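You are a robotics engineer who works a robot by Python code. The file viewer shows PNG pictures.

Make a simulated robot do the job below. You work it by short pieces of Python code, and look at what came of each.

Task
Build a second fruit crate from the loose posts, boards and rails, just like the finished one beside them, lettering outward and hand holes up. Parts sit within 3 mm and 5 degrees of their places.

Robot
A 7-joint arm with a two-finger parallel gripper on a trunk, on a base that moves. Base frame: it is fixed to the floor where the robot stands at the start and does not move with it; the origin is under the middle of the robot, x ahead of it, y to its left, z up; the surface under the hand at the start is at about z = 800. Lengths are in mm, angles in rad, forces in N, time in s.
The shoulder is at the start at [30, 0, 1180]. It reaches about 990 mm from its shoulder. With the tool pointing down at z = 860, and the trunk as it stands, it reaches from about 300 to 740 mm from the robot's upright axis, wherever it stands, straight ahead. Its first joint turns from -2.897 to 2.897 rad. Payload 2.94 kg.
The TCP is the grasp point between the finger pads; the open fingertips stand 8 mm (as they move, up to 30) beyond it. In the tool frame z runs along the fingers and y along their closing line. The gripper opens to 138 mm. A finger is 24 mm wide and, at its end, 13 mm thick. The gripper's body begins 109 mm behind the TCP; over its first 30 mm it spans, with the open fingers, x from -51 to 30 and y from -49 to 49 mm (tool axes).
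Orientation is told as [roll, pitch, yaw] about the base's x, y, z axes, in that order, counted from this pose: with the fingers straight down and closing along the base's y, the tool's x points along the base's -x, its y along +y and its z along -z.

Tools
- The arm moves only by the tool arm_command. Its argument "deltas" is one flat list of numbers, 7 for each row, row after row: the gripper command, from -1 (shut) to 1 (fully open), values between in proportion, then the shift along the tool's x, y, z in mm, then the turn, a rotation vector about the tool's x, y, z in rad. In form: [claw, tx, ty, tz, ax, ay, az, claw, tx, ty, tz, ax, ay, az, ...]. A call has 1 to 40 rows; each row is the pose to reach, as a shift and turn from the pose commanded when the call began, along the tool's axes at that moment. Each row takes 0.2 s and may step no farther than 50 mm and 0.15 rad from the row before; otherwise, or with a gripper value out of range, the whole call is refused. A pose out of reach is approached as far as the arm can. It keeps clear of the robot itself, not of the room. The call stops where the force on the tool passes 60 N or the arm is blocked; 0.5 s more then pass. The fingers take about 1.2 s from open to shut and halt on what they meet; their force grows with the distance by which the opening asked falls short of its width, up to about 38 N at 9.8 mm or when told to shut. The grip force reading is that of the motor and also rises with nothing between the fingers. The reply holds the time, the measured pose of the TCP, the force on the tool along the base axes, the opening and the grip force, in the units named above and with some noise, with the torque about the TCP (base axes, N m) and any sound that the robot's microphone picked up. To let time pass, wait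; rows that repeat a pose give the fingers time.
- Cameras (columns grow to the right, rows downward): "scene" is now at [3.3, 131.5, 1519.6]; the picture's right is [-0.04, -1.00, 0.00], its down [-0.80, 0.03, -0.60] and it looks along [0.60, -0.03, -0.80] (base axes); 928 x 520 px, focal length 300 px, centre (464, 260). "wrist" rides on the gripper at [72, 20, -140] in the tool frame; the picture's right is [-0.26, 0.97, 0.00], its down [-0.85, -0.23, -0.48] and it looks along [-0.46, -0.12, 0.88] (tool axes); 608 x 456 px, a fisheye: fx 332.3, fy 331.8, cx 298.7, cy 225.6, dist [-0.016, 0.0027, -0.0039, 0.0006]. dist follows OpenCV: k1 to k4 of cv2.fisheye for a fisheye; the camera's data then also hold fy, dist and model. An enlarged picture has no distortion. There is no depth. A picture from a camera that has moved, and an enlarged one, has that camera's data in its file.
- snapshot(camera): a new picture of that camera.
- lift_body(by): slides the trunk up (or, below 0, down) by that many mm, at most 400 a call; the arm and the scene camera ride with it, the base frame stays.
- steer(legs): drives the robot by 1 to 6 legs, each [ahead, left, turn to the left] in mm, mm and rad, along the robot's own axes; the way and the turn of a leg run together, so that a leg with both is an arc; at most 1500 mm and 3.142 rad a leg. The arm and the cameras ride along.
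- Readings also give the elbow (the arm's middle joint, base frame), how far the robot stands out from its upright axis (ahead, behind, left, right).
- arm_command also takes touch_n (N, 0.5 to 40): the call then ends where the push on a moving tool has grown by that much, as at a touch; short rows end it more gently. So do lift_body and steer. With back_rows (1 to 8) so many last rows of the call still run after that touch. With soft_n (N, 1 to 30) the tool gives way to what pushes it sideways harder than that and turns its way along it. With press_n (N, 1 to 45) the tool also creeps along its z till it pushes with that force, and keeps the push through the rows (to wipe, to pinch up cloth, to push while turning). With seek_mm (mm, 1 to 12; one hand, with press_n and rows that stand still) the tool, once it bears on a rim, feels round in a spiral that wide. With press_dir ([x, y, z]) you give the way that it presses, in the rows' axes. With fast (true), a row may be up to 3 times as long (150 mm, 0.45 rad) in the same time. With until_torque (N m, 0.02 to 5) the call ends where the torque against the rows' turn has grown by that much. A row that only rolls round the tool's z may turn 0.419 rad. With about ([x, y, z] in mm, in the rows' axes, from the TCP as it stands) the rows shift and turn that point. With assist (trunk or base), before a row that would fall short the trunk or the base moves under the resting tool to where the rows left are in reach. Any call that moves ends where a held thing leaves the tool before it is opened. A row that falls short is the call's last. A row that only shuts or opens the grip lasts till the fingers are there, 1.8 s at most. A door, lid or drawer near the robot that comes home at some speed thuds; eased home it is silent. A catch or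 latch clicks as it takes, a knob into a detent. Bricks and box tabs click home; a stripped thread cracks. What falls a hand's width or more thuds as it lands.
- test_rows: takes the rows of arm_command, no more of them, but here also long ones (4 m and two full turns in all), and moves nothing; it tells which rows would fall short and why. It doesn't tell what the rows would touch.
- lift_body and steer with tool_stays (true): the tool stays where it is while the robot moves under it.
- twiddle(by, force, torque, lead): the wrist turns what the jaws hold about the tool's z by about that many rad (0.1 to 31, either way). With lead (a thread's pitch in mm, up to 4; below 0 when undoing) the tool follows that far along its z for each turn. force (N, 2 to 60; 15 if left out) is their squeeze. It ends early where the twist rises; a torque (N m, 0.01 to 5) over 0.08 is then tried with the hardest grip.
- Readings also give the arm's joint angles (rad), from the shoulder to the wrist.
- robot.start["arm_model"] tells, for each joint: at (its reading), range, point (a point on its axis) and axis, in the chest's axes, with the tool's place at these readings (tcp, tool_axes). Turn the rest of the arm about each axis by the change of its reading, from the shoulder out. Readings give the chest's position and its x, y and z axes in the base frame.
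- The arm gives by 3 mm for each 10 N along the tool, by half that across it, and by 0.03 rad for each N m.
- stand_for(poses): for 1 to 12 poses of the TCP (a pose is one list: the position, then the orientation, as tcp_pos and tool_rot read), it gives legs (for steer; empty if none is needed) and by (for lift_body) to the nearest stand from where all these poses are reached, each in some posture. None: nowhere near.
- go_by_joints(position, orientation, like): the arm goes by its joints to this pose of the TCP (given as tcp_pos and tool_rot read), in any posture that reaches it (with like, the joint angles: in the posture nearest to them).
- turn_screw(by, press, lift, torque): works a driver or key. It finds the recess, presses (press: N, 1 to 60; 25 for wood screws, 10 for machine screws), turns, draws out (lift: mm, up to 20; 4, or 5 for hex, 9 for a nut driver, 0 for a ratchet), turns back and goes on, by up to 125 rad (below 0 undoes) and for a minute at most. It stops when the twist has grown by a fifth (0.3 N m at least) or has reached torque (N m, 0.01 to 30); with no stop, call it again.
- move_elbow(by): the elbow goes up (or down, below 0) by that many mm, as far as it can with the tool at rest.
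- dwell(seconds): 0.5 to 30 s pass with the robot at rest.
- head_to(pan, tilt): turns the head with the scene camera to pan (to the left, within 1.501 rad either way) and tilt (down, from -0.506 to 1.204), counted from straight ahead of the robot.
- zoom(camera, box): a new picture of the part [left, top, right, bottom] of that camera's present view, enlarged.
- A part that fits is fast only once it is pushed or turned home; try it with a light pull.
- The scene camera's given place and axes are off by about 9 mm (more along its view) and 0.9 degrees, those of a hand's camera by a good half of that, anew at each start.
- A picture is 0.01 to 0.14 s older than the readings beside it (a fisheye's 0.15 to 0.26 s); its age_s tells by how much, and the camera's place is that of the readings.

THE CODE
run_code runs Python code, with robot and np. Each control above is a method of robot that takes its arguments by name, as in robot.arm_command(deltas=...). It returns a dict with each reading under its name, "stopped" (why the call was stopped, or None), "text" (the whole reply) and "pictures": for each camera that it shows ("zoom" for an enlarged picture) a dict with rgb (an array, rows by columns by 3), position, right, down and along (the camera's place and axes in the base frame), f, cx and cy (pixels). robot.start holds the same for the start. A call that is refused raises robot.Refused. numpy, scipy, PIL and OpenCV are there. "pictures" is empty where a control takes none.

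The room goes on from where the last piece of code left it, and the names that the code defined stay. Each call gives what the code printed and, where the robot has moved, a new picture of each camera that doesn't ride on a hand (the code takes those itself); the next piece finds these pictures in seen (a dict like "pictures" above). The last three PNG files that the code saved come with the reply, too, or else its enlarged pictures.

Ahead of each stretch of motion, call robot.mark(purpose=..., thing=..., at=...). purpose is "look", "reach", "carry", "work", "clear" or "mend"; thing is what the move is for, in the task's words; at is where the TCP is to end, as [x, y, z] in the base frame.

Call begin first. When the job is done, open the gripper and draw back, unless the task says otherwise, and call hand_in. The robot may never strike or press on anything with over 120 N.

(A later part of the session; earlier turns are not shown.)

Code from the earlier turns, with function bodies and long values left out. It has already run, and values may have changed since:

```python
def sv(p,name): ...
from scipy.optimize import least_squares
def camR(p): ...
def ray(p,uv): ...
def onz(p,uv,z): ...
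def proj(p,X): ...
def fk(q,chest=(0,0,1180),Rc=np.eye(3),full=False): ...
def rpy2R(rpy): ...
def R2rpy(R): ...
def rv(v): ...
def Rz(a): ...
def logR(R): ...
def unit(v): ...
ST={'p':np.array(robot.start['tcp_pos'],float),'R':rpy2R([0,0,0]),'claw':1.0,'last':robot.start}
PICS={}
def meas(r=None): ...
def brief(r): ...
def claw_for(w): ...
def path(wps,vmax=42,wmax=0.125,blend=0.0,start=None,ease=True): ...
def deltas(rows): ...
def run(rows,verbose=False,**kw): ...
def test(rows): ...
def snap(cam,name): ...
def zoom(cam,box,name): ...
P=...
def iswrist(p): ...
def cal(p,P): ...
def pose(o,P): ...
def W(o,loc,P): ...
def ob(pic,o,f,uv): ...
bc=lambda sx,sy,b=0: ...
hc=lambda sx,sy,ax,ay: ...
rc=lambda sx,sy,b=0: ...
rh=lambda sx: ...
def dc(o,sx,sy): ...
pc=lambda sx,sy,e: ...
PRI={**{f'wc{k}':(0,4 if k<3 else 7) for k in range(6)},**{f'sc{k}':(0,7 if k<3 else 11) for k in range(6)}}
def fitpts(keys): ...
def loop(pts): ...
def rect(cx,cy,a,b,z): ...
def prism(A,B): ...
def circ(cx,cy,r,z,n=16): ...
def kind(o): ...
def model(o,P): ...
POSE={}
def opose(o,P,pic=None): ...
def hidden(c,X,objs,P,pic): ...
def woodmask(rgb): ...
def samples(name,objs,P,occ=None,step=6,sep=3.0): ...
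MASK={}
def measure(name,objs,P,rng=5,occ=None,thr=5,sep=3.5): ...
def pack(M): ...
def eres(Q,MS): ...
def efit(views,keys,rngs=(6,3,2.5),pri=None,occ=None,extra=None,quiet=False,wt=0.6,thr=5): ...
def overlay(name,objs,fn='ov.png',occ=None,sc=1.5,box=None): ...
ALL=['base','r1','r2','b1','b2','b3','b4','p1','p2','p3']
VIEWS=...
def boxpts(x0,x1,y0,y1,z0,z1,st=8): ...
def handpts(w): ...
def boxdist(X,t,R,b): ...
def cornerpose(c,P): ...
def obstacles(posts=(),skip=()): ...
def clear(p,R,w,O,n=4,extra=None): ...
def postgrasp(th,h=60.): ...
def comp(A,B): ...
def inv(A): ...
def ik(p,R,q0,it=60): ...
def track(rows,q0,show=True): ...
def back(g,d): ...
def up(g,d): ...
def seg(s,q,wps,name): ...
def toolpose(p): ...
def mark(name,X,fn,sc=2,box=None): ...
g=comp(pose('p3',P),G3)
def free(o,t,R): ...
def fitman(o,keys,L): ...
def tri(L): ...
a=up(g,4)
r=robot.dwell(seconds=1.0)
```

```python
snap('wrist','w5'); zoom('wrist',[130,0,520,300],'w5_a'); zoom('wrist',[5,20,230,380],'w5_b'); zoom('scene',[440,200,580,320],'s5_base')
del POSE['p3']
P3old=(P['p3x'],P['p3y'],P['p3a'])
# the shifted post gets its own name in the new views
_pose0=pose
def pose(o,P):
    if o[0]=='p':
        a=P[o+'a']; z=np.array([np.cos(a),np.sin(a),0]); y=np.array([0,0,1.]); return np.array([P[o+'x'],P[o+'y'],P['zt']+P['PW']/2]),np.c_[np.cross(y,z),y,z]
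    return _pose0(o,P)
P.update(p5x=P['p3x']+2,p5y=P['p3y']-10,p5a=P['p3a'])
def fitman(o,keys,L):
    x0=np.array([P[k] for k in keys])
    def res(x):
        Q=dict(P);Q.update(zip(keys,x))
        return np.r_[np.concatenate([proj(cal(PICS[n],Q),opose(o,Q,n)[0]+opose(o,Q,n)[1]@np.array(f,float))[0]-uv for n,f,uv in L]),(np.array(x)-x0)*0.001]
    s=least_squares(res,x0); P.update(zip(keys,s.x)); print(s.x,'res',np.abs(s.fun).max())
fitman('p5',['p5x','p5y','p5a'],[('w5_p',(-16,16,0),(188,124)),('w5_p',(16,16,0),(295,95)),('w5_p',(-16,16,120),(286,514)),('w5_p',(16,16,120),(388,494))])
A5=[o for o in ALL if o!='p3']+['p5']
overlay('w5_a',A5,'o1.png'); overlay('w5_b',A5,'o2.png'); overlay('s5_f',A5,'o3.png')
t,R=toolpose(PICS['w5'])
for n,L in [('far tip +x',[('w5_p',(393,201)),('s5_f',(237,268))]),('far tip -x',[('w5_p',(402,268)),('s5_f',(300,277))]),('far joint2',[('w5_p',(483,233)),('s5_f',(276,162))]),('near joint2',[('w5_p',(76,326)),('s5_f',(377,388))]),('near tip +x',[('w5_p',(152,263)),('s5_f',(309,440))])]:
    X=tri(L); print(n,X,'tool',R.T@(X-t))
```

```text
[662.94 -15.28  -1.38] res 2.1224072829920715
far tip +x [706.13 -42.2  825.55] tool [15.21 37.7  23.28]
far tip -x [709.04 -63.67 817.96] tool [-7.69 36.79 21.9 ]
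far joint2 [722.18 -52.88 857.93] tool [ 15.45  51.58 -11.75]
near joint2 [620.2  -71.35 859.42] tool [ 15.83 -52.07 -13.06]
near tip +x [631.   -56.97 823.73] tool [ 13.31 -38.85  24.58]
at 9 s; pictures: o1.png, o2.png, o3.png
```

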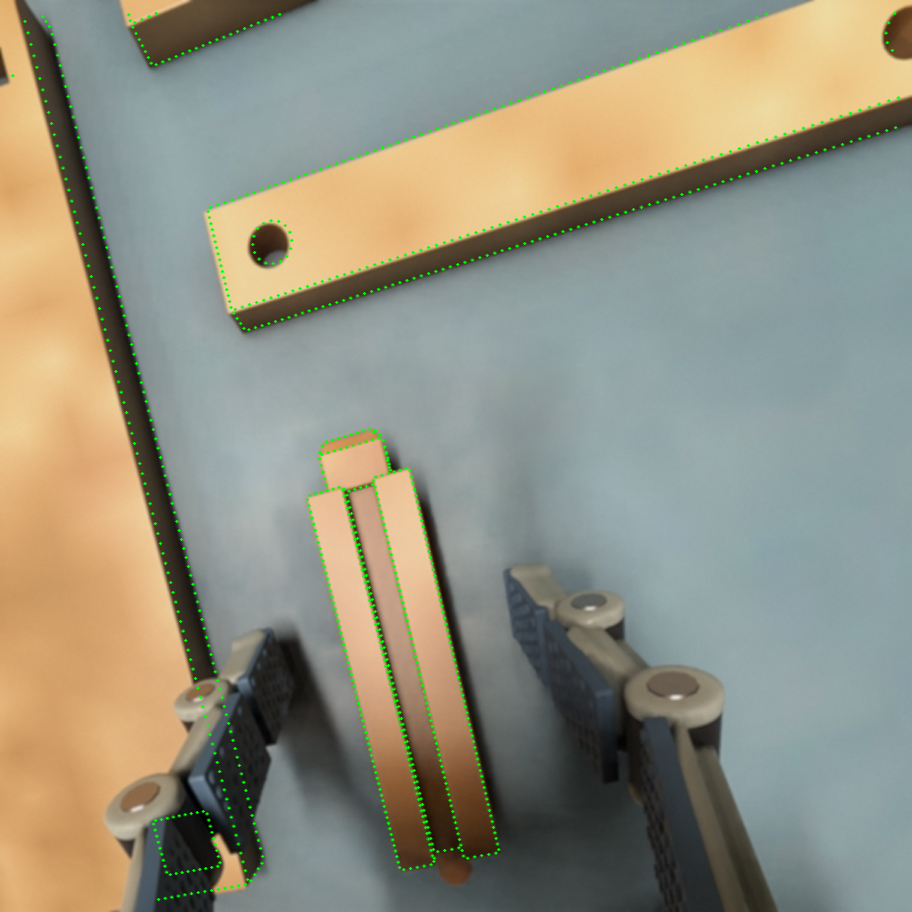

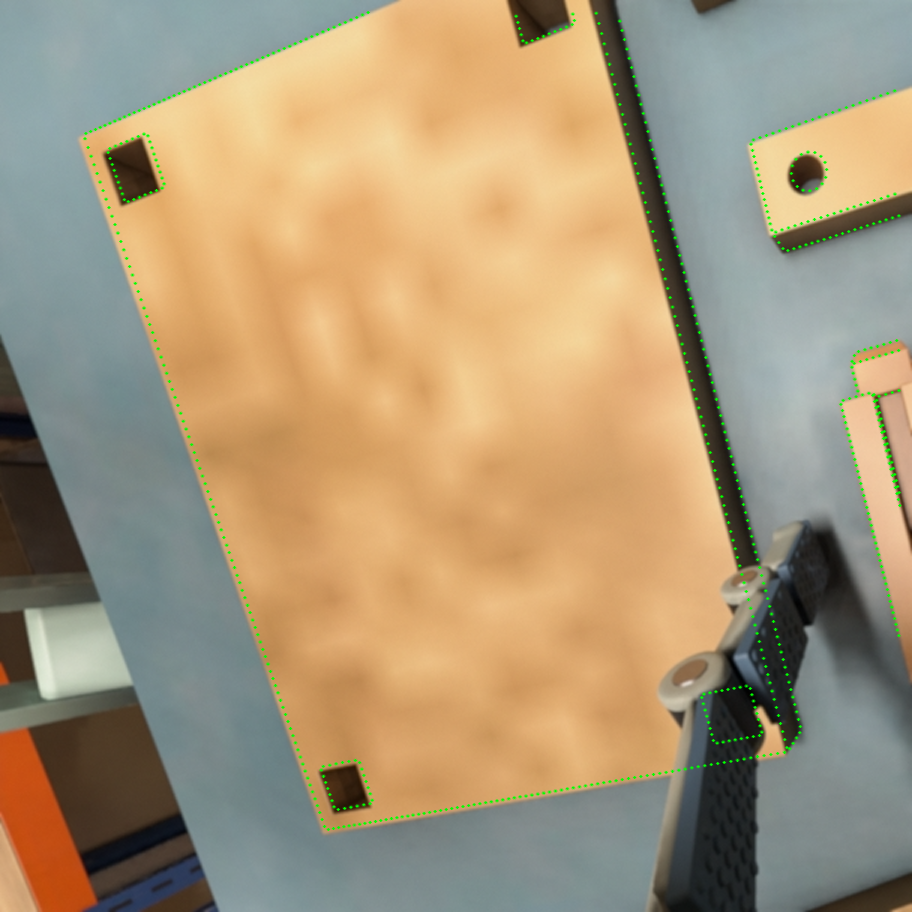

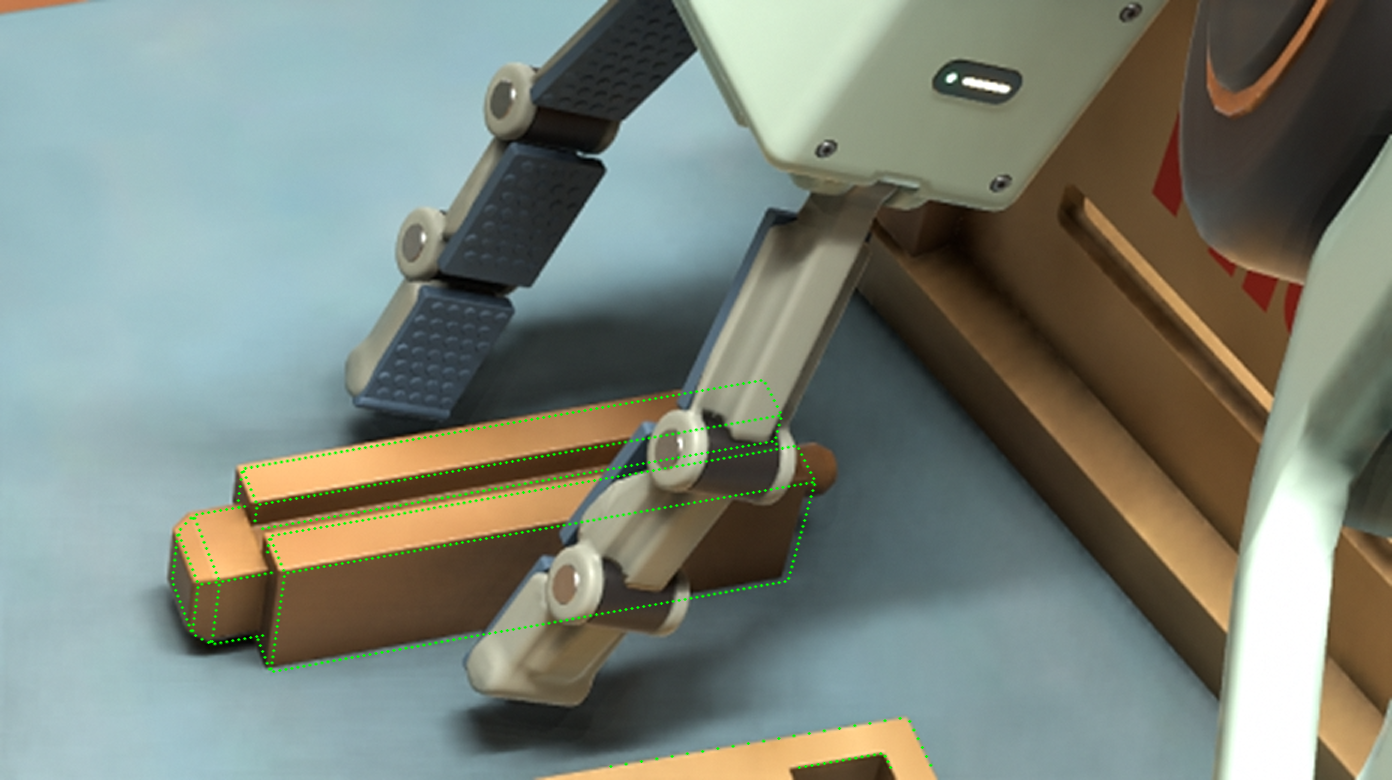

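```python
def cal(p,P):
    c='w' if iswrist(p) else 's'; R=camR(p); q=dict(p)
    d=np.array([P[f'{c}c{k}'] for k in range(6)])
    v=p.get('view')
    if v and v+'v0' in P: d=d+np.array([P[f'{v}v{k}'] for k in range(6)])
    q['position']=np.array(p['position'])+R@d[:3]; R2=R@rv(d[3:]/1000)
    q['right'],q['down'],q['along']=R2.T; return q
def viewfree(v,sp=1.0,sr=2.0):
    for n,p in PICS.items():
        if n.split('_')[0]==v: p['view']=v
    for k in range(6): P[f'{v}v{k}']=0.; PRI[f'{v}v{k}']=(0,sp if k<3 else sr)
    return [f'{v}v{k}' for k in range(6)]
vk=viewfree('w1',1.5,3)+viewfree('w2',1.5,3)+viewfree('s2',0.7,1)+viewfree('s1',0.5,0.7)
MASK['w5_a']=[[(60,608),(66,530),(155,415),(190,415),(205,470),(170,608)],[(328,375),(380,368),(430,400),(490,450),(545,608),(420,608),(335,440)]]
MASK['w5_b']=[[(425,608),(432,450),(515,340),(548,340),(560,400),(510,608)]]
MASK['s5_base']=[[(640,520),(690,250),(740,0),(928,0),(928,520)],[(420,0),(420,150),(600,150),(640,0)]]
MASK['s5_f']=[[(300,470),(300,430),(400,290),(470,230),(540,280),(470,420),(400,480)]]
VIEWS.update({'w5_a':['base','r1','r2','p5'],'w5_b':['base','r2'],'w5_p':['p5'],'s5_base':['base','p2','r1','r2'],'s5_f':['p5'],'s0_c':['base'],'s0_a':['r1','r2','p1','p2']})
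MASK['s0_c']=[[(600,0),(928,0),(928,520),(640,520)]]
OCC={}
_measure=measure
def measure(name,objs,P,rng=5,occ=None,thr=5,sep=3.5):
    if occ is ALL: occ=[o for o in ALL if o!='p3']+(['p5'] if name[1]=='5' else ['p3'])
    return _measure(name,objs,P,rng,occ,thr,sep)
keys=[k for k in P if k not in('bz','PL','PD','CH') and 'p3f' not in k]
MS=efit(VIEWS,keys,occ=ALL,rngs=(5,2.5))
```

```text
zt=797.62±2.88 T=17.54±0.12 BW=222.87±0.36 BL=302.47±0.47 hx=92.59±0.16 hy=132.44±0.22 hs=20.74±0.12 bx=477.22±0.71 by=-17.56±0.84 ba=0.1718±0.0024 RL=221.01±0.39 RW=31.78±0.08 RT=13.38±0.09 r1x=701.87±1.22 r1y=170.09±1.15 r1a=0.1886±0.0025 r2x=727.55±1.11 r2y=81.16±1.22 r2a=0.1738±0.0024 LL=246.72±0.46 EL=167.05±0.33 BT=7.54±0.06 BH=119.26±0.35 PW=31.47±0.06 PH=119.10±0.21 GW=9.38±0.06 GD=7.83±0.11 TW=19.91±0.13 TL=16.11±0.10 TC=1.94±0.17 b1x=314.47±1.19 b1y=372.61±0.97 b1a=0.1733±0.0025 b1l=-0.0076±0.0022 b2x=375.27±1.27 b2y=383.26±0.96 b2a=0.1730±0.0026 b2l=-0.0015±0.0022 b3x=436.15±1.37 b3y=393.87±0.96 b3a=0.1727±0.0029 b3l=0.0002±0.0032 b4x=496.91±1.47 b4y=404.52±0.99 b4a=0.1735±0.0032 b4l=-0.0024±0.0041 wc0=-8.86±1.10 wc1=-6.20±1.39 wc2=8.03±2.69 wc3=-0.41±0.50 wc4=-2.91±0.64 wc5=-11.23±2.25 sc0=11.61±1.29 sc1=-5.84±1.48 sc2=-19.67±2.72 sc3=-16.46±0.69 sc4=-12.81±1.45 sc5=-3.41±2.00 p1x=739.87±1.65 p1y=365.68±1.20 p1a=3.3144±0.0029 p2x=750.73±1.49 p2y=280.36±1.22 p2a=3.4978±0.0027 p3x=660.06±0.92 p3y=-2.40±1.13 p3a=-1.3933±0.0025 TCL=3.92±0.10 RH=12.88±0.12 p4x=432.32±1.19 p4y=-482.48±1.20 p4a=1.7581±0.0039 p5x=662.52±0.91 p5y=-13.92±1.13 p5a=-1.3826±0.0025 w1v0=0.25±0.45 w1v1=0.17±0.74 w1v2=-0.27±0.41 w1v3=3.69±1.00 w1v4=-1.74±1.00 w1v5=-1.14±0.63 w2v0=-0.78±0.20 w2v1=1.22±0.27 w2v2=-0.13±0.21 w2v3=-0.54±0.87 w2v4=-0.52±0.61 w2v5=-0.60±0.51 s2v0=0.09±0.54 s2v1=0.08±0.52 s2v2=-0.09±0.43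 s2v3=0.01±0.57 s2v4=0.03±0.57 s2v5=0.06±0.54 s1v0=-0.05±0.38 s1v1=-0.25±0.36 s1v2=0.36±0.29 s1v3=-0.32±0.38 s1v4=-0.08±0.39 s1v5=0.12±0.34
s1_base/base:240,0.05 s1_base/p2:82,0.18 s1_base/p3:138,0.26 s1_base/r1:54,0.07 s1_base/r2:58,0.12 s1_a/p1:101,0.18 s1_a/p2:128,0.16 s1_a/p3:132,0.24 s1_a/r1:108,0.09 s1_a/r2:135,0.11 s1_b/b1:209,0.11 s1_b/b2:164,0.09 s1_b/b3:104,0.16 s1_b/b4:65,0.08 s1_crate/p3:126,0.23 w0_a/b1:207,0.20 w0_a/b2:215,0.10 w0_a/b3:145,0.18 w0_a/b4:130,0.12 w0_b/b1:98,0.15 w0_b/b2:122,0.14 w0_b/b3:77,0.19 w0_b/b4:58,0.16 w0_b/base:146,0.30 w0_b/p1:68,0.28 w0_b/p2:127,0.29 w0_b/p3:77,0.36 w0_b/r1:126,0.20 w0_b/r2:125,0.21 w1_base/base:325,0.07 w1_base/p3:166,0.24 w1_base/r1:36,0.15 w1_base/r2:50,0.08 w1_p3/p3:510,0.20 w1_a/b2:75,0.21 w1_a/b3:64,0.14 w1_a/b4:93,0.10 w1_a/p1:168,0.24 w1_a/p2:60,0.15 w1_a/r1:92,0.15 w2_a/base:104,0.08 w2_a/p3:233,0.25 w2_a/r1:97,0.17 w2_a/r2:250,0.13 w2_b/base:267,0.08 w2_b/r2:56,0.11 w2_p3/p3:501,0.28 s2_base/base:233,0.05 s2_base/p2:83,0.15 s2_base/r1:59,0.09 s2_base/r2:62,0.07 s2_p4/p4:131,0.47 w5_a/base:64,0.08 w5_a/p5:172,0.25 w5_a/r1:31,0.14 w5_a/r2:261,0.14 w5_b/base:264,0.17 w5_b/r2:80,0.12 w5_p/p5:280,0.29 s5_base/base:205,0.09 s5_base/p2:83,0.16 s5_base/r1:59,0.08 s5_base/r2:62,0.07 s5_f/p5:294,0.24 s0_c/base:127,0.09 s0_a/p1:101,0.14 s0_a/p2:127,0.15 s0_a/r1:109,0.09 s0_a/r2:131,0.10
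at 9 s; pictures: none, as the robot has not moved
```

```python
P.update(fx=15.,fd=14.,fz0=-28.,fz2=-11.,fz5=-12.,fL=41.,fT=36.,fw=12.,fw2=61.6)
FO=[('w1_p4','0',-1,'j2',(335,149)),('w1_p4','0',-1,'j1',(144,375)),('w1_p4','0',-1,'t+',(497,17)),('w1_p4','0',-1,'t-',(550,114)),
 ('w0','0',1,'j2',(509,196)),('w0','0',1,'j1',(574,248)),('w0','0',-1,'j2',(128,282)),('w0','0',-1,'j1',(87,346)),
 ('s0_g','0',-1,'j1',(739,346)),('s0_g','0',-1,'j2',(766,407)),('s0_g','0',1,'j2',(315,424)),('s0_g','0',1,'t+',(400,471)),('s0_g','0',1,'t-',(419,418)),
 ('w5_p','5',-1,'j2',(76,326)),('w5_p','5',1,'j2',(483,233)),('w5_p','5',1,'j1',(569,320)),('w5_p','5',-1,'t+',(153,262)),('w5_p','5',-1,'t-',(176,319)),('w5_p','5',1,'t+',(392,201)),
 ('w5_a','5',-1,'j1',(93,531)),('w5_a','5',-1,'j2',(134,463)),('w5_a','5',1,'j2',(393,401)),('w5_a','5',1,'j1',(449,457)),
 ('s5_f','5',1,'j1',(336,66)),('s5_f','5',1,'j2',(276,162)),('s5_f','5',-1,'j1',(446,300)),('s5_f','5',-1,'j2',(377,388)),('s5_f','5',1,'t+',(236,270)),('s5_f','5',1,'t-',(300,279)),
 ('w2_p3','2',1,'j2',(557,311)),('w2_p3','2',-1,'j2',(15,437)),('w2_p3','2',-1,'t+',(127,335)),('w2_p3','2',-1,'t-',(163,434)),('w2_p3','2',1,'t+',(431,260)),('w2_a','2',1,'j1',(450,440)),('w2_a','2',-1,'j1',(110,512))]
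def fres(Q):
    out=[]
    for n,k,s,f,uv in FO:
        w={'0':138.2,'5':75.8,'2':Q['fw2']}[k]; z=Q['fz'+k]
        L={'j2':[Q['fx'],s*(w/2+Q['fd']),z],'j1':[Q['fx'],s*(w/2+Q['fd']),z-Q['fL']],'t+':[Q['fw'],s*w/2,z+Q['fT']],'t-':[-Q['fw'],s*w/2,z+Q['fT']]}[f]
        p=PICS[n]; 
        if n[0]=='w': p={a:b for a,b in p.items() if a!='view'}; t,R=toolpose(p)
        else: t,R=toolpose(PICS['w'+k])
        out+=list((proj(cal(p,Q),t+R@L)[0]-uv)/(1.5 if f[0]=='j' else 3.0))
    return np.r_[out,(Q['fz0']+Q['fT']-8)/1.0,(Q['fw']-12)/0.5,(Q['fw2']-61.6)/1.0]
keys=[k for k in P if k not in('bz','PL','PD','CH') and 'p3f' not in k]
MS=efit(VIEWS,keys,occ=ALL,rngs=(2.5,),extra=fres,quiet=True); print(fres(P))
```

```text
zt=797.62±0.84 T=17.71±0.10 BW=223.86±0.16 BL=303.73±0.22 hx=92.99±0.09 hy=132.98±0.12 hs=20.83±0.12 bx=478.19±0.12 by=-18.27±0.28 ba=0.1675±0.0008 RL=221.99±0.24 RW=31.92±0.07 RT=13.42±0.09 r1x=704.65±0.30 r1y=169.20±0.34 r1a=0.1843±0.0011 r2x=730.06±0.24 r2y=79.78±0.38 r2a=0.1694±0.0009 LL=247.74±0.31 EL=167.73±0.23 BT=7.57±0.06 BH=119.64±0.24 PW=31.61±0.04 PH=119.62±0.13 GW=9.41±0.06 GD=7.82±0.11 TW=20.02±0.12 TL=16.18±0.10 TC=1.97±0.17 b1x=316.53±0.33 b1y=374.03±0.24 b1a=0.1691±0.0010 b1l=-0.0078±0.0021 b2x=377.61±0.35 b2y=384.53±0.23 b2a=0.1687±0.0011 b2l=-0.0019±0.0021 b3x=438.80±0.39 b3y=394.90±0.21 b3a=0.1684±0.0016 b3l=0.0006±0.0032 b4x=499.88±0.43 b4y=405.34±0.24 b4a=0.1691±0.0019 b4l=-0.0011±0.0038 wc0=-6.95±0.14 wc1=-4.64±0.43 wc2=7.18±0.91 wc3=-0.63±0.33 wc4=-4.11±0.45 wc5=-7.37±0.74 sc0=9.73±0.62 sc1=-6.69±0.66 sc2=-22.23±1.11 sc3=-15.80±0.55 sc4=-10.29±0.74 sc5=-0.17±0.68 p1x=743.61±0.49 p1y=365.40±0.35 p1a=3.3103±0.0018 p2x=754.17±0.42 p2y=279.70±0.36 p2a=3.4936±0.0016 p3x=661.90±0.16 p3y=-3.84±0.37 p3a=-1.3975±0.0010 TCL=3.94±0.10 RH=12.93±0.12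 p4x=431.22±0.54 p4y=-484.89±0.72 p4a=1.7539±0.0032 p5x=664.36±0.14 p5y=-15.39±0.37 p5a=-1.3865±0.0011 w1v0=-0.48±0.36 w1v1=0.29±0.49 w1v2=-0.61±0.21 w1v3=3.80±0.94 w1v4=-2.91±0.75 w1v5=-1.38±0.61 w2v0=-0.89±0.19 w2v1=1.42±0.26 w2v2=-0.45±0.19 w2v3=0.03±0.83 w2v4=-0.08±0.60 w2v5=-0.23±0.50 s2v0=0.08±0.54 s2v1=0.06±0.52 s2v2=-0.18±0.43 s2v3=0.00±0.57 s2v4=0.05±0.57 s2v5=0.12±0.54 s1v0=-0.05±0.38 s1v1=-0.45±0.33 s1v2=0.40±0.28 s1v3=-0.52±0.35 s1v4=-0.09±0.39 s1v5=0.36±0.33 fx=12.86±0.30 fd=14.24±0.15 fz0=-26.26±0.95 fz2=-5.76±1.00 fz5=-7.29±0.96 fL=40.65±0.21 fT=35.52±0.51 fw=11.96±0.23 fw2=61.59±0.34
[-1.81 -0.86  2.2   1.28  0.19  0.06 -0.49  0.4   2.26 -1.15  0.24  0.32 -1.19 -0.53 -0.64  0.8  -0.76  0.52  1.75  1.69 -0.88  0.45  0.27 -0.67  0.16 -0.4
 -0.84  0.74  0.2  -0.63 -1.13  1.15 -0.78 -0.76 -0.27  1.25 -0.04 -0.11  0.71  0.24 -1.09 -1.22  0.32 -0.38 -1.22  0.49 -0.11  0.26 -0.92 -0.39 -0.49 -2.42
 -0.19  1.64  0.89 -0.01 -0.54  0.09  1.9  -0.42  0.74  0.16 -0.05 -0.02 -0.02 -0.16 -0.49  0.24 -1.33  0.64  0.47 -0.19  1.26 -0.08 -0.01]
at 9 s; pictures: none, as the robot has not moved
```

```python
P.update(p3x=P['p5x'],p3y=P['p5y'],p3a=P['p5a']); 
c=cal(PICS['w1_crate'],P); zt=P['zt']
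A=onz(c,(103,248),zt+152);B=onz(c,(530,300),zt+152); ca=np.arctan2(*(B-A)[1::-1]); CR=((A+B)/2+Rz(ca)@[0,-93,0],ca); print(CR,np.linalg.norm(B-A))
def fext(w): return 30.6-66*(1-np.sqrt(1-((w/2+14.2-34.6)/66)**2))
def postgrasp(th,h=60.,side=1,gap=3.0):
    z=np.array([0,-np.cos(th),-np.sin(th)]); x=side*np.array([0,np.sin(th),-np.cos(th)]); R=np.c_[x,np.cross(z,x),z]
    up=30.4*np.cos(th)+12*np.sin(th)+gap-16
    return np.array([0,up,h+up*np.tan(th)]),R
G3=postgrasp(np.radians(23),57); g=comp(pose('p3',P),G3); print(g[0],clear(*g,40,obstacles(skip=['p3']),3),clear(*comp(cornerpose('FR',P),G3),50,obstacles(skip=['p3']),2))
rows=path([(g[0],g[1],None)],vmax=12); rows=[(p,R,claw_for(56)) for p,R,c in rows]; rows+=[(g[0],g[1],claw_for(56)),(g[0],g[1],claw_for(27)),(g[0],g[1],claw_for(27))]
robot.mark(purpose='mend',thing='post',at=[float(x) for x in g[0]])
r=run(rows,verbose=True)
zoom('scene',[505,185,555,237],'s6_f'); zoom('wrist',[170,80,470,380],'w6_p');
```

```text
(array([ 684.65, -321.64,  949.62]), np.float64(0.3968149051321556)) 265.9525048477933
[676.33 -79.63 833.09] [(1.8, 'body', 'crate'), (3.6, 'fing', 'table'), (29.1, 'wrist', 'crate')] [(16.4, 'cam', 'base'), (34.1, 'cam', 'table')]
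t: 10.4
tcp_pos: [675.9, -78.9, 833.1]
tool_rot: [0.0, 0.4, -1.384]
ft_force: [0.2, -0.5, -0.6]
mean force: [-0.03, 0.11, -0.02]
ft_torque: [0.01, 0.01, -0.03]
width: 32.0
finger_force: 16.9
joint angles: [0.318, 1.401, 0.159, 0.63, 0.208, 1.299, 1.033]
elbow: [374.8, -106.0, 1205.5]
joints allow a turn about the tool's z of: [2.094, -4.189]
trunk travel left (down, up): [-400.0, 54.0]
robot x, y, heading: [-1.8, 4.2, 0.0]
stands out: [743.0, 283.0, 283.0, 283.0]
chest position: [0.6, -0.1, 1179.3]
chest axes: [[1.0, 0.0, 0.0], [0.0, 1.0, 0.0], [0.0, 0.0, 1.0]]
head pan, tilt: [-0.042, 0.93]
  err [-0.43  0.73  0.01] [-1.4  -0.26  2.53] mrad
at 10 s; pictures: scene, s6_f.png, w6_p.png
```

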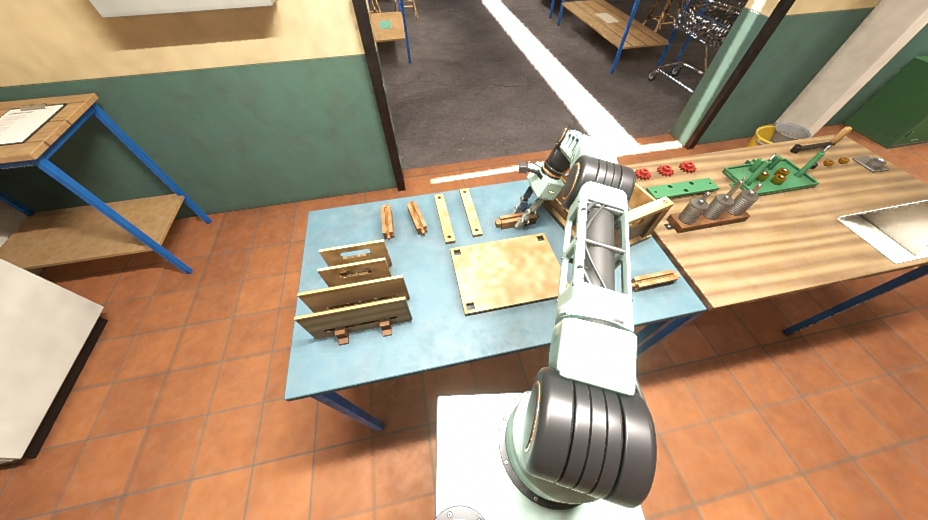

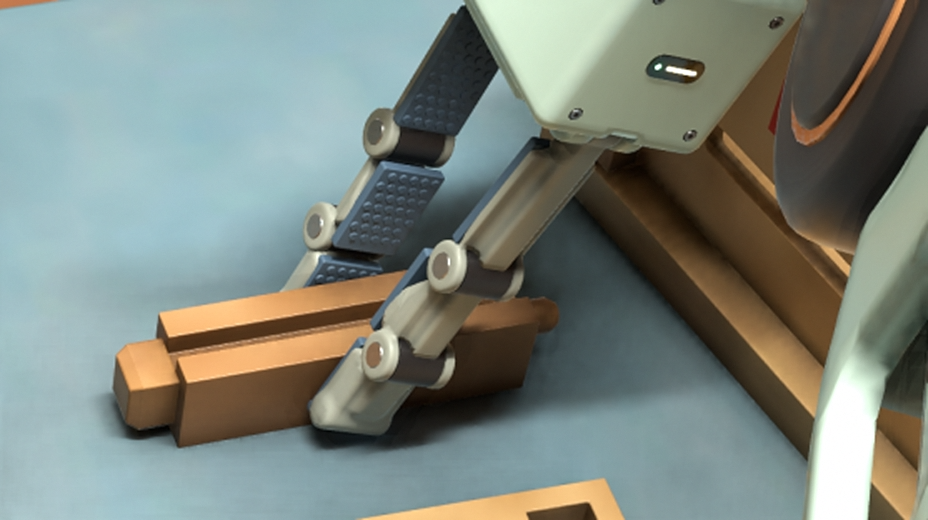

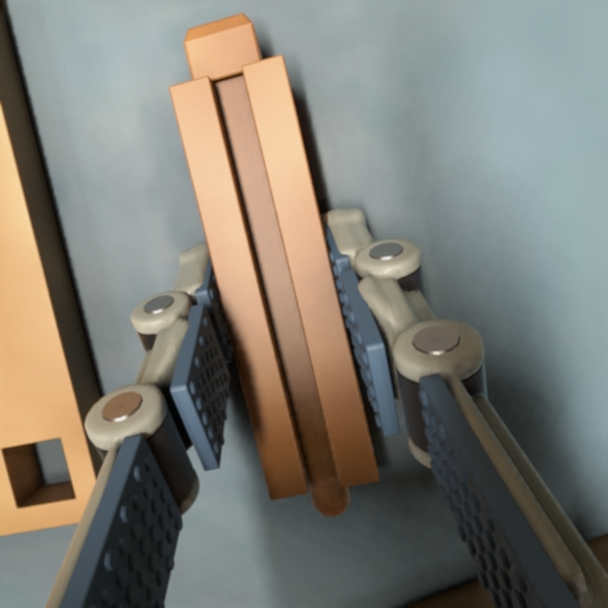

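```python
POSTPTS=np.vstack([boxpts(-16,16,-16,16,0,120),boxpts(-10,10,-10,10,-16,0),boxpts(-6,6,-6,6,120,135)])
def heldpts(G,pts): t,R=inv(G); return t+pts@R.T
def check(rows,O,extra=None,w=None,n=1):
    out=[]
    for i,(p,R,c) in enumerate(rows): out.append((i,)+clear(p,R,w or max(32,(c+1)*69),O,1,extra)[0])
    print(' '.join(f'{i}:{d}{a[0]}/{b}' for i,d,a,b in out)); return min(o[1] for o in out)
pl=comp(cornerpose('FR',P),G3); hov=up(pl,16+22)
mid=(np.array([655,-70,925.]),g[1]@rv(logR(g[1].T@pl[1])*0.12))
mid2=(np.array([590,-115,965.]),g[1]@rv(logR(g[1].T@pl[1])*0.85))
cl=claw_for(27)
rows=path([(g[0]+[-2,8,45],g[1],cl),(*mid,cl),(*mid2,cl),(*up(hov,15),cl),(*hov,cl)],blend=1.2,wmax=0.135); rows+=[rows[-1]]
print(len(rows)); check(rows,obstacles(skip=['p3']),heldpts(G3,POSTPTS)); track(rows,ST['last']['joint angles']); test(rows);
```

```text
20
0:7.0b/crate 1:23.6b/crate 2:54.2h/crate 3:56.3h/crate 4:55.1h/crate 5:53.3h/crate 6:52.6h/crate 7:53.1h/crate 8:54.0h/base 9:53.1h/base 10:53.1h/base 11:54.0h/base 12:55.8h/base 13:58.5h/base 14:61.1h/base 15:55.0h/base 16:43.4h/base 17:28.8h/base 18:22.0h/base 19:22.0h/base
 maxerr 0.0 end q [ 0.7   0.92  0.17  2.21 -0.73 -1.06 -0.1 ] elbow [ 265.94 -195.12 1371.13] margin [2.16 0.67 2.25 0.3  2.14 0.69 1.96]
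every row is in reach
at 10 s; pictures: scene
```

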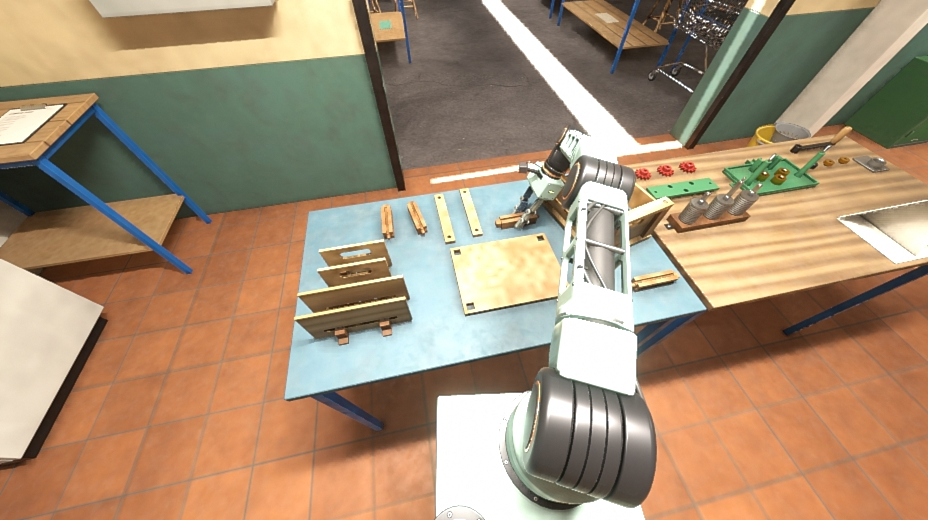

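```python
hov=up(pl,16+12)
rows=path([(g[0]+[-2,8,45],g[1],cl),(*mid,cl),(*mid2,cl),(*up(hov,15),cl),(*hov,cl)],blend=1.2,wmax=0.135); rows+=[rows[-1]]*3
assert check(rows,obstacles(skip=['p3']),heldpts(G3,POSTPTS))>5
robot.mark(purpose='carry',thing='post',at=[float(x) for x in pl[0]])
r=run(rows,verbose=True)
snap('wrist','w7')
def zoomat(cam,X,name,pad=20):
    p=cal(robot.snapshot(camera=cam)['pictures'][cam],P); uv=proj(p,X); H,Wd=p['rgb'].shape[:2]
    lo=np.maximum(uv.min(0)-pad,0);hi=np.minimum(uv.max(0)+pad,[Wd,H]); return zoom(cam,[*lo,*hi],name)
cp=cornerpose('FR',P)
zoomat('wrist',cp[0]+np.array([[0,0,-10],[0,0,150],[0,40,0],[0,-40,0]]),'w7_p'); zoomat('scene',cp[0]+np.array([[0,0,-10],[0,0,170]]),'s7_p',15);
```

```text
0:7.0b/crate 1:23.6b/crate 2:54.2h/crate 3:56.3h/crate 4:55.1h/crate 5:53.3h/crate 6:52.6h/crate 7:53.1h/crate 8:54.0h/base 9:53.1h/base 10:53.1h/base 11:54.0h/base 12:55.8h/base 13:58.5h/base 14:60.9h/base 15:52.0h/base 16:36.2h/base 17:19.3h/base 18:12.0h/base 19:12.0h/base 20:12.0h/base 21:12.0h/base
t: 14.9
tcp_pos: [572.6, -138.2, 908.6]
tool_rot: [0.012, -1.168, 0.153]
ft_force: [0.3, -0.6, -0.3]
mean force: [-0.09, -0.09, -0.49]
ft_torque: [-0.03, -0.01, 0.0]
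width: 32.0
finger_force: 16.5
joint angles: [0.738, 0.955, 0.199, 2.203, -0.724, -1.059, -0.133]
elbow: [266.5, -207.5, 1360.1]
joints allow a turn about the tool's z of: [5.585, -4.538]
trunk travel left (down, up): [-400.0, 54.0]
robot x, y, heading: [-1.8, 4.2, 0.0]
stands out: [609.0, 283.0, 283.0, 283.0]
chest position: [-0.3, -0.2, 1180.4]
chest axes: [[1.0, 0.0, -0.0001], [0.0, 1.0, 0.0], [0.0001, 0.0, 1.0]]
head pan, tilt: [-0.042, 0.93]
  err [-0.05 -1.04 -0.07] [ 4.42  2.1  -3.44] mrad
at 15 s; pictures: scene, w7.png, w7_p.png, s7_p.png
```

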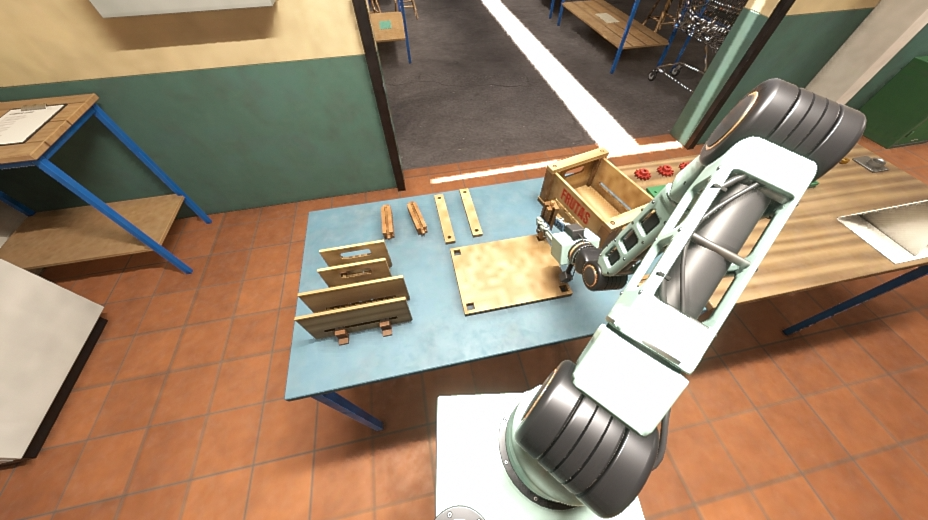

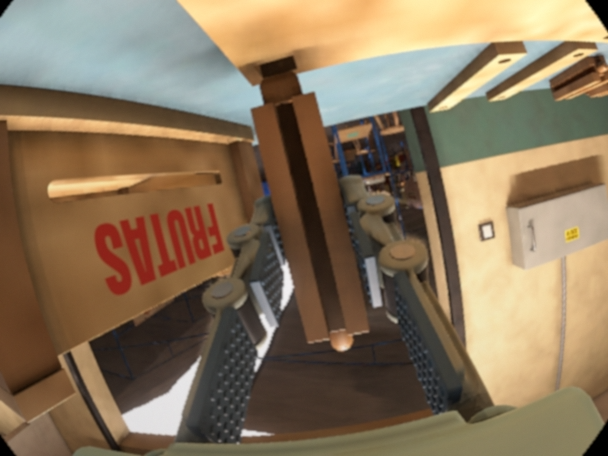

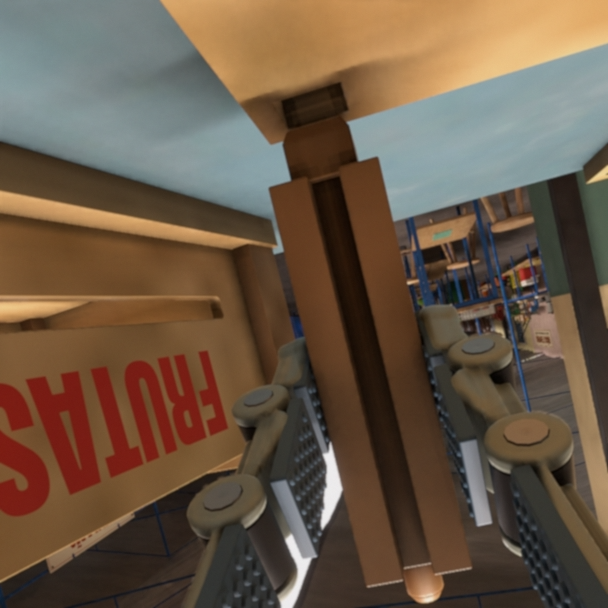

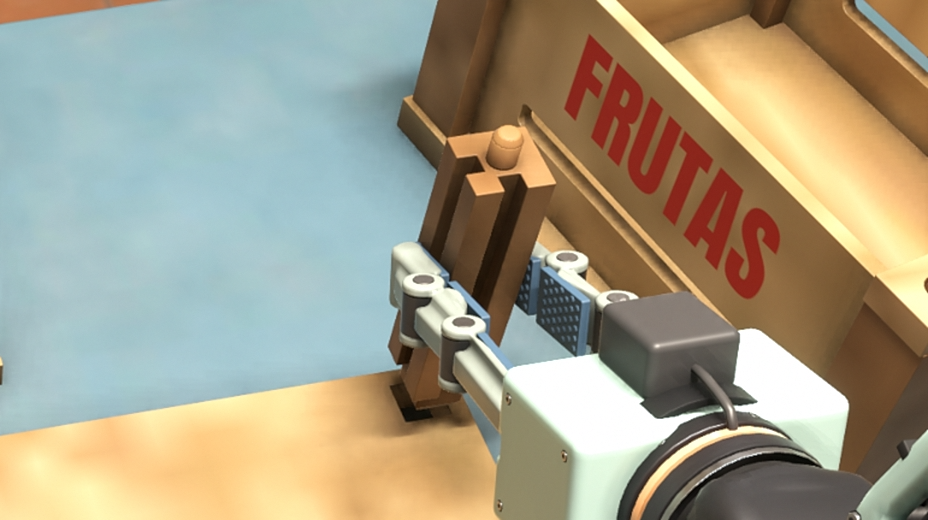

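```python
zoom('wrist',[225,30,345,130],'w7_t'); zoom('wrist',[170,0,540,120],'w7_a'); zoom('scene',[440,190,580,320],'s7_base')
tp=toolpose(PICS['w7']); hp=comp(tp,inv(G3)); kh=free('ph',*hp)
overlay('w7_p',['base','ph'],'o1.png'); overlay('w7_a',['base','ph','r1','r2'],'o2.png'); overlay('s7_p',['base','ph'],'o3.png')
```

```text
at 15 s; pictures: o1.png, o2.png, o3.png
```

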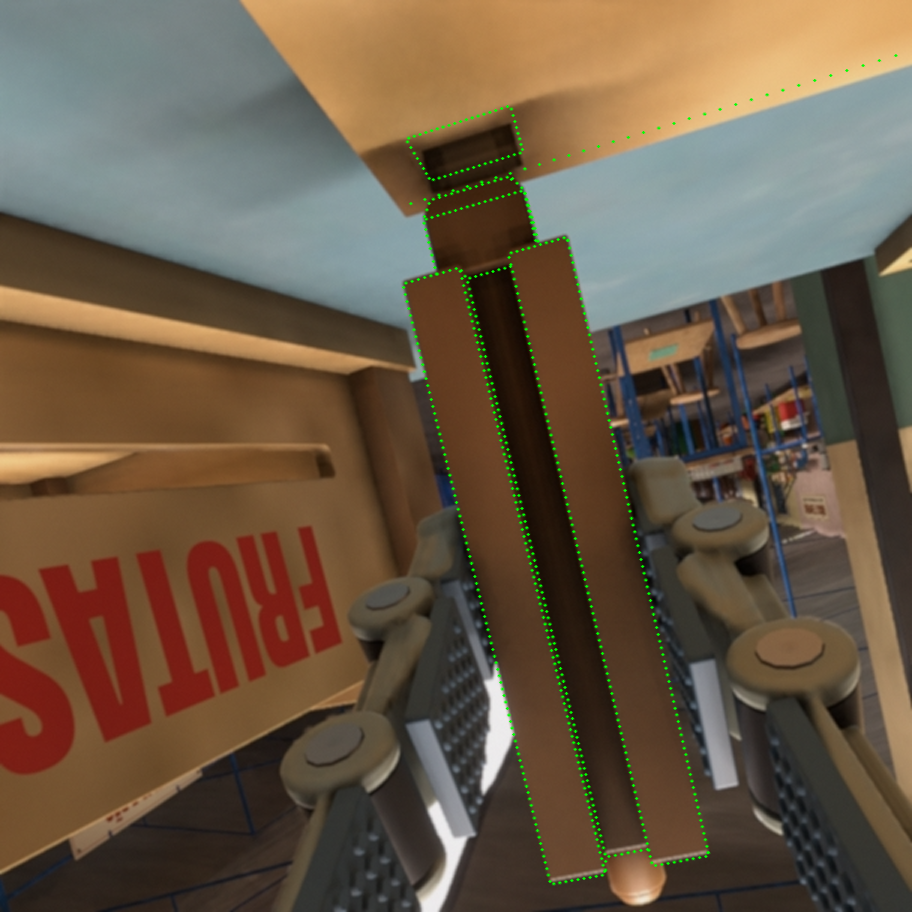

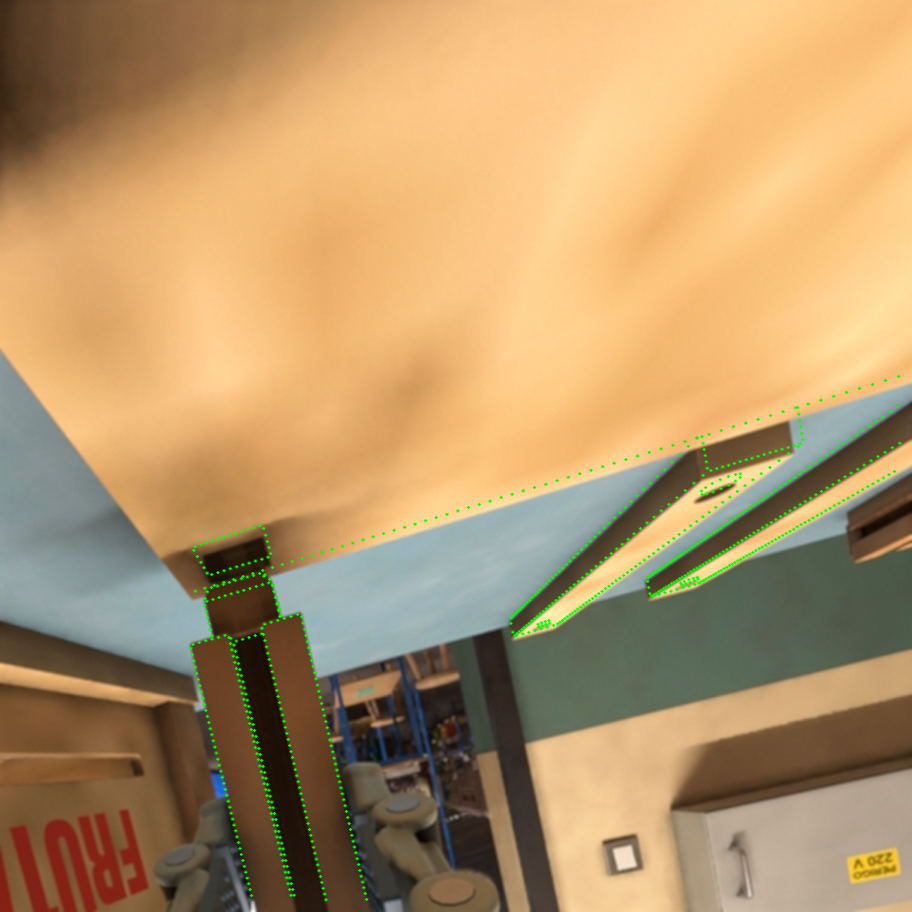

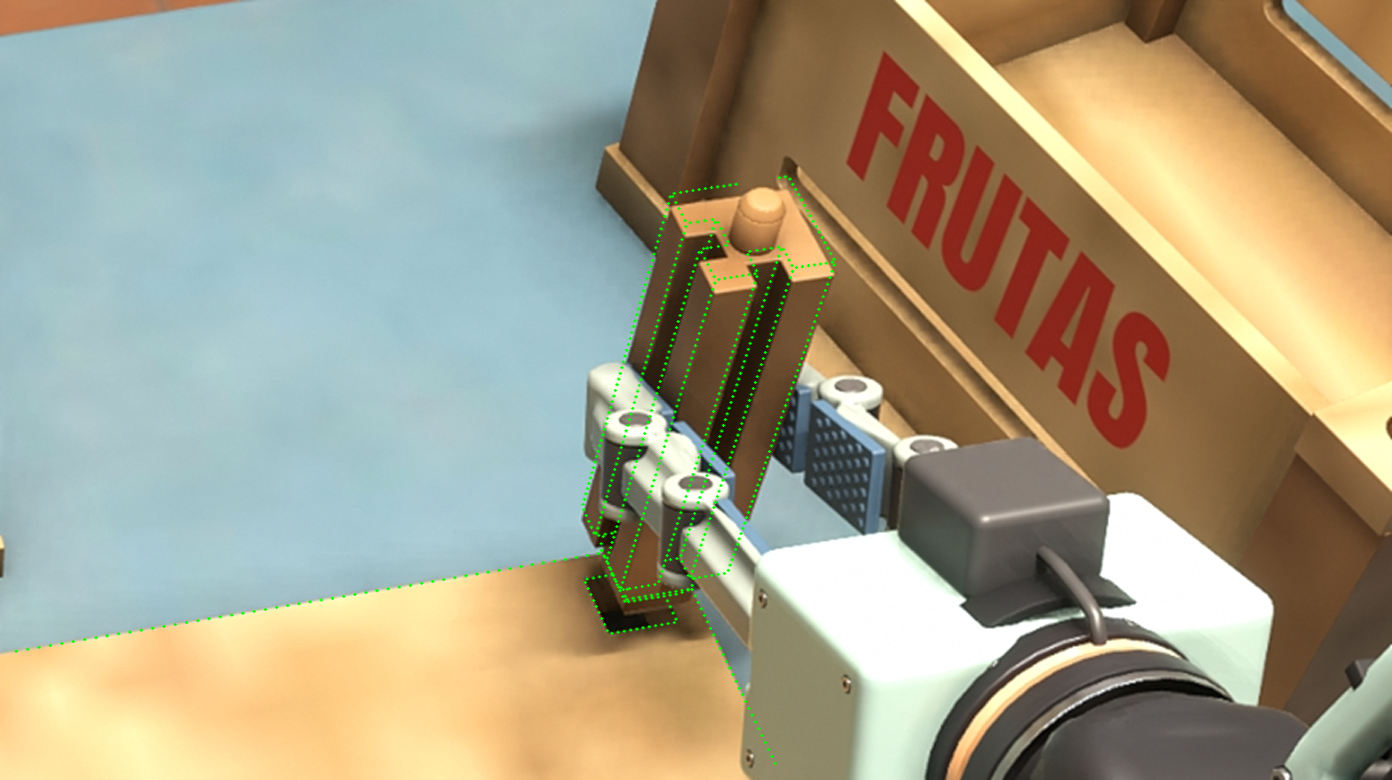

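```python
def samples(name,objs,P,occ=None,step=6,sep=3.0):
    p=cal(PICS[name],P); H,Wd=p['rgb'].shape[:2]; S=[]
    for o in objs:
        E=model(o,P)[0]; t,R=opose(o,P,name)
        for i,e in enumerate(E):
            X=t+e@R.T; ss=np.linspace(0,1,201); XX=X[0]+ss[:,None]*(X[1]-X[0])
            fr=(XX-p['position'])@p['along']>15
            if fr.sum()<2: continue
            ss=ss[fr]; uv=proj(p,XX[fr]); ins=(uv[:,0]>0)&(uv[:,0]<Wd)&(uv[:,1]>0)&(uv[:,1]<H)
            if ins.sum()<2: continue
            ss=ss[ins];uv=uv[ins]; cum=np.r_[0,np.cumsum(np.linalg.norm(np.diff(uv,axis=0),axis=1))]; L=cum[-1]; n=int(min(max(L/step,1),130))
            if L<2: continue
            d=unit(X[1]-X[0])
            for s in np.interp((np.arange(n)+.5)/n*L,cum,ss): S.append((o,i,s,*(X[0]+s*(X[1]-X[0])),*d))
    if not S: return []
    X=np.array([s[3:6] for s in S]);D=np.array([s[6:9] for s in S]); uv=proj(p,X); tg=proj(p,X+D*.1)-uv; tg/=np.linalg.norm(tg,axis=1)[:,None]
    ok=(uv[:,0]>8)&(uv[:,0]<Wd-8)&(uv[:,1]>8)&(uv[:,1]<H-8)&~hidden(p['position'],X,occ or objs,P,name)
    idx=np.where(ok)[0]; out=[]
    eid=np.array([hash((s[0],s[1])) for s in S])
    for i in idx:
        d=uv[idx]-uv[i]; al=d@tg[i]; nn=d@[-tg[i,1],tg[i,0]]
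        m=(np.abs(al)<step*0.8)&(eid[idx]!=eid[i])&(np.abs(tg[idx]@tg[i])>0.95)&(np.abs(nn)>0.8)
        gap=np.abs(nn[m]).min() if m.any() else 99
        out.append((S[i][0],S[i][1],S[i][2],uv[i],np.array([-tg[i,1],tg[i,0]]),gap))
    return out
def measure(name,objs,P,rng=5,occ=None,thr=5,sep=3.5):
    if occ is ALL: occ=[o for o in ALL if o!='p3']+(['p5'] if name[1]=='5' else ['ph'] if name[1]=='7' else ['pz'])
    return _measure(name,objs,P,rng,occ,thr,sep)
P.update(pzx=661.9,pzy=-3.84,pza=-1.3975)
for n in VIEWS: VIEWS[n]=['pz' if o=='p3' else o for o in VIEWS[n]]
# first guess: camera 4 mm farther back
P['wc2']-=4.2; P['wc1']+=2; P['zt']+=3.5; P['sc2']-=3.5; P['sc1']-=2.5; P['phf1']=4.4
for k in('fz0','fz2','fz5'): P[k]-=4.5
def fres2(Q): r=fres(Q); r[-3]*=0.2; return r
MASK['s7_p']=[[(385,240),(430,238),(500,300),(520,250),(600,240),(928,380),(928,520),(470,520),(440,400),(430,350),(388,320)]]
MASK['s7_base']=[[(500,160),(928,100),(928,520),(700,520),(560,300)]]
V7={'w7_p':['base','ph'],'w7_t':['base','ph'],'w7_a':['base','r1','r2'],'s7_p':['base','ph'],'s7_base':['base','r1','r2']}
overlay('w7_p',['base','ph'],'o1.png');overlay('s7_p',['base','ph'],'o2.png')
```

```text
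at 15 s; pictures: o1.png, o2.png
```

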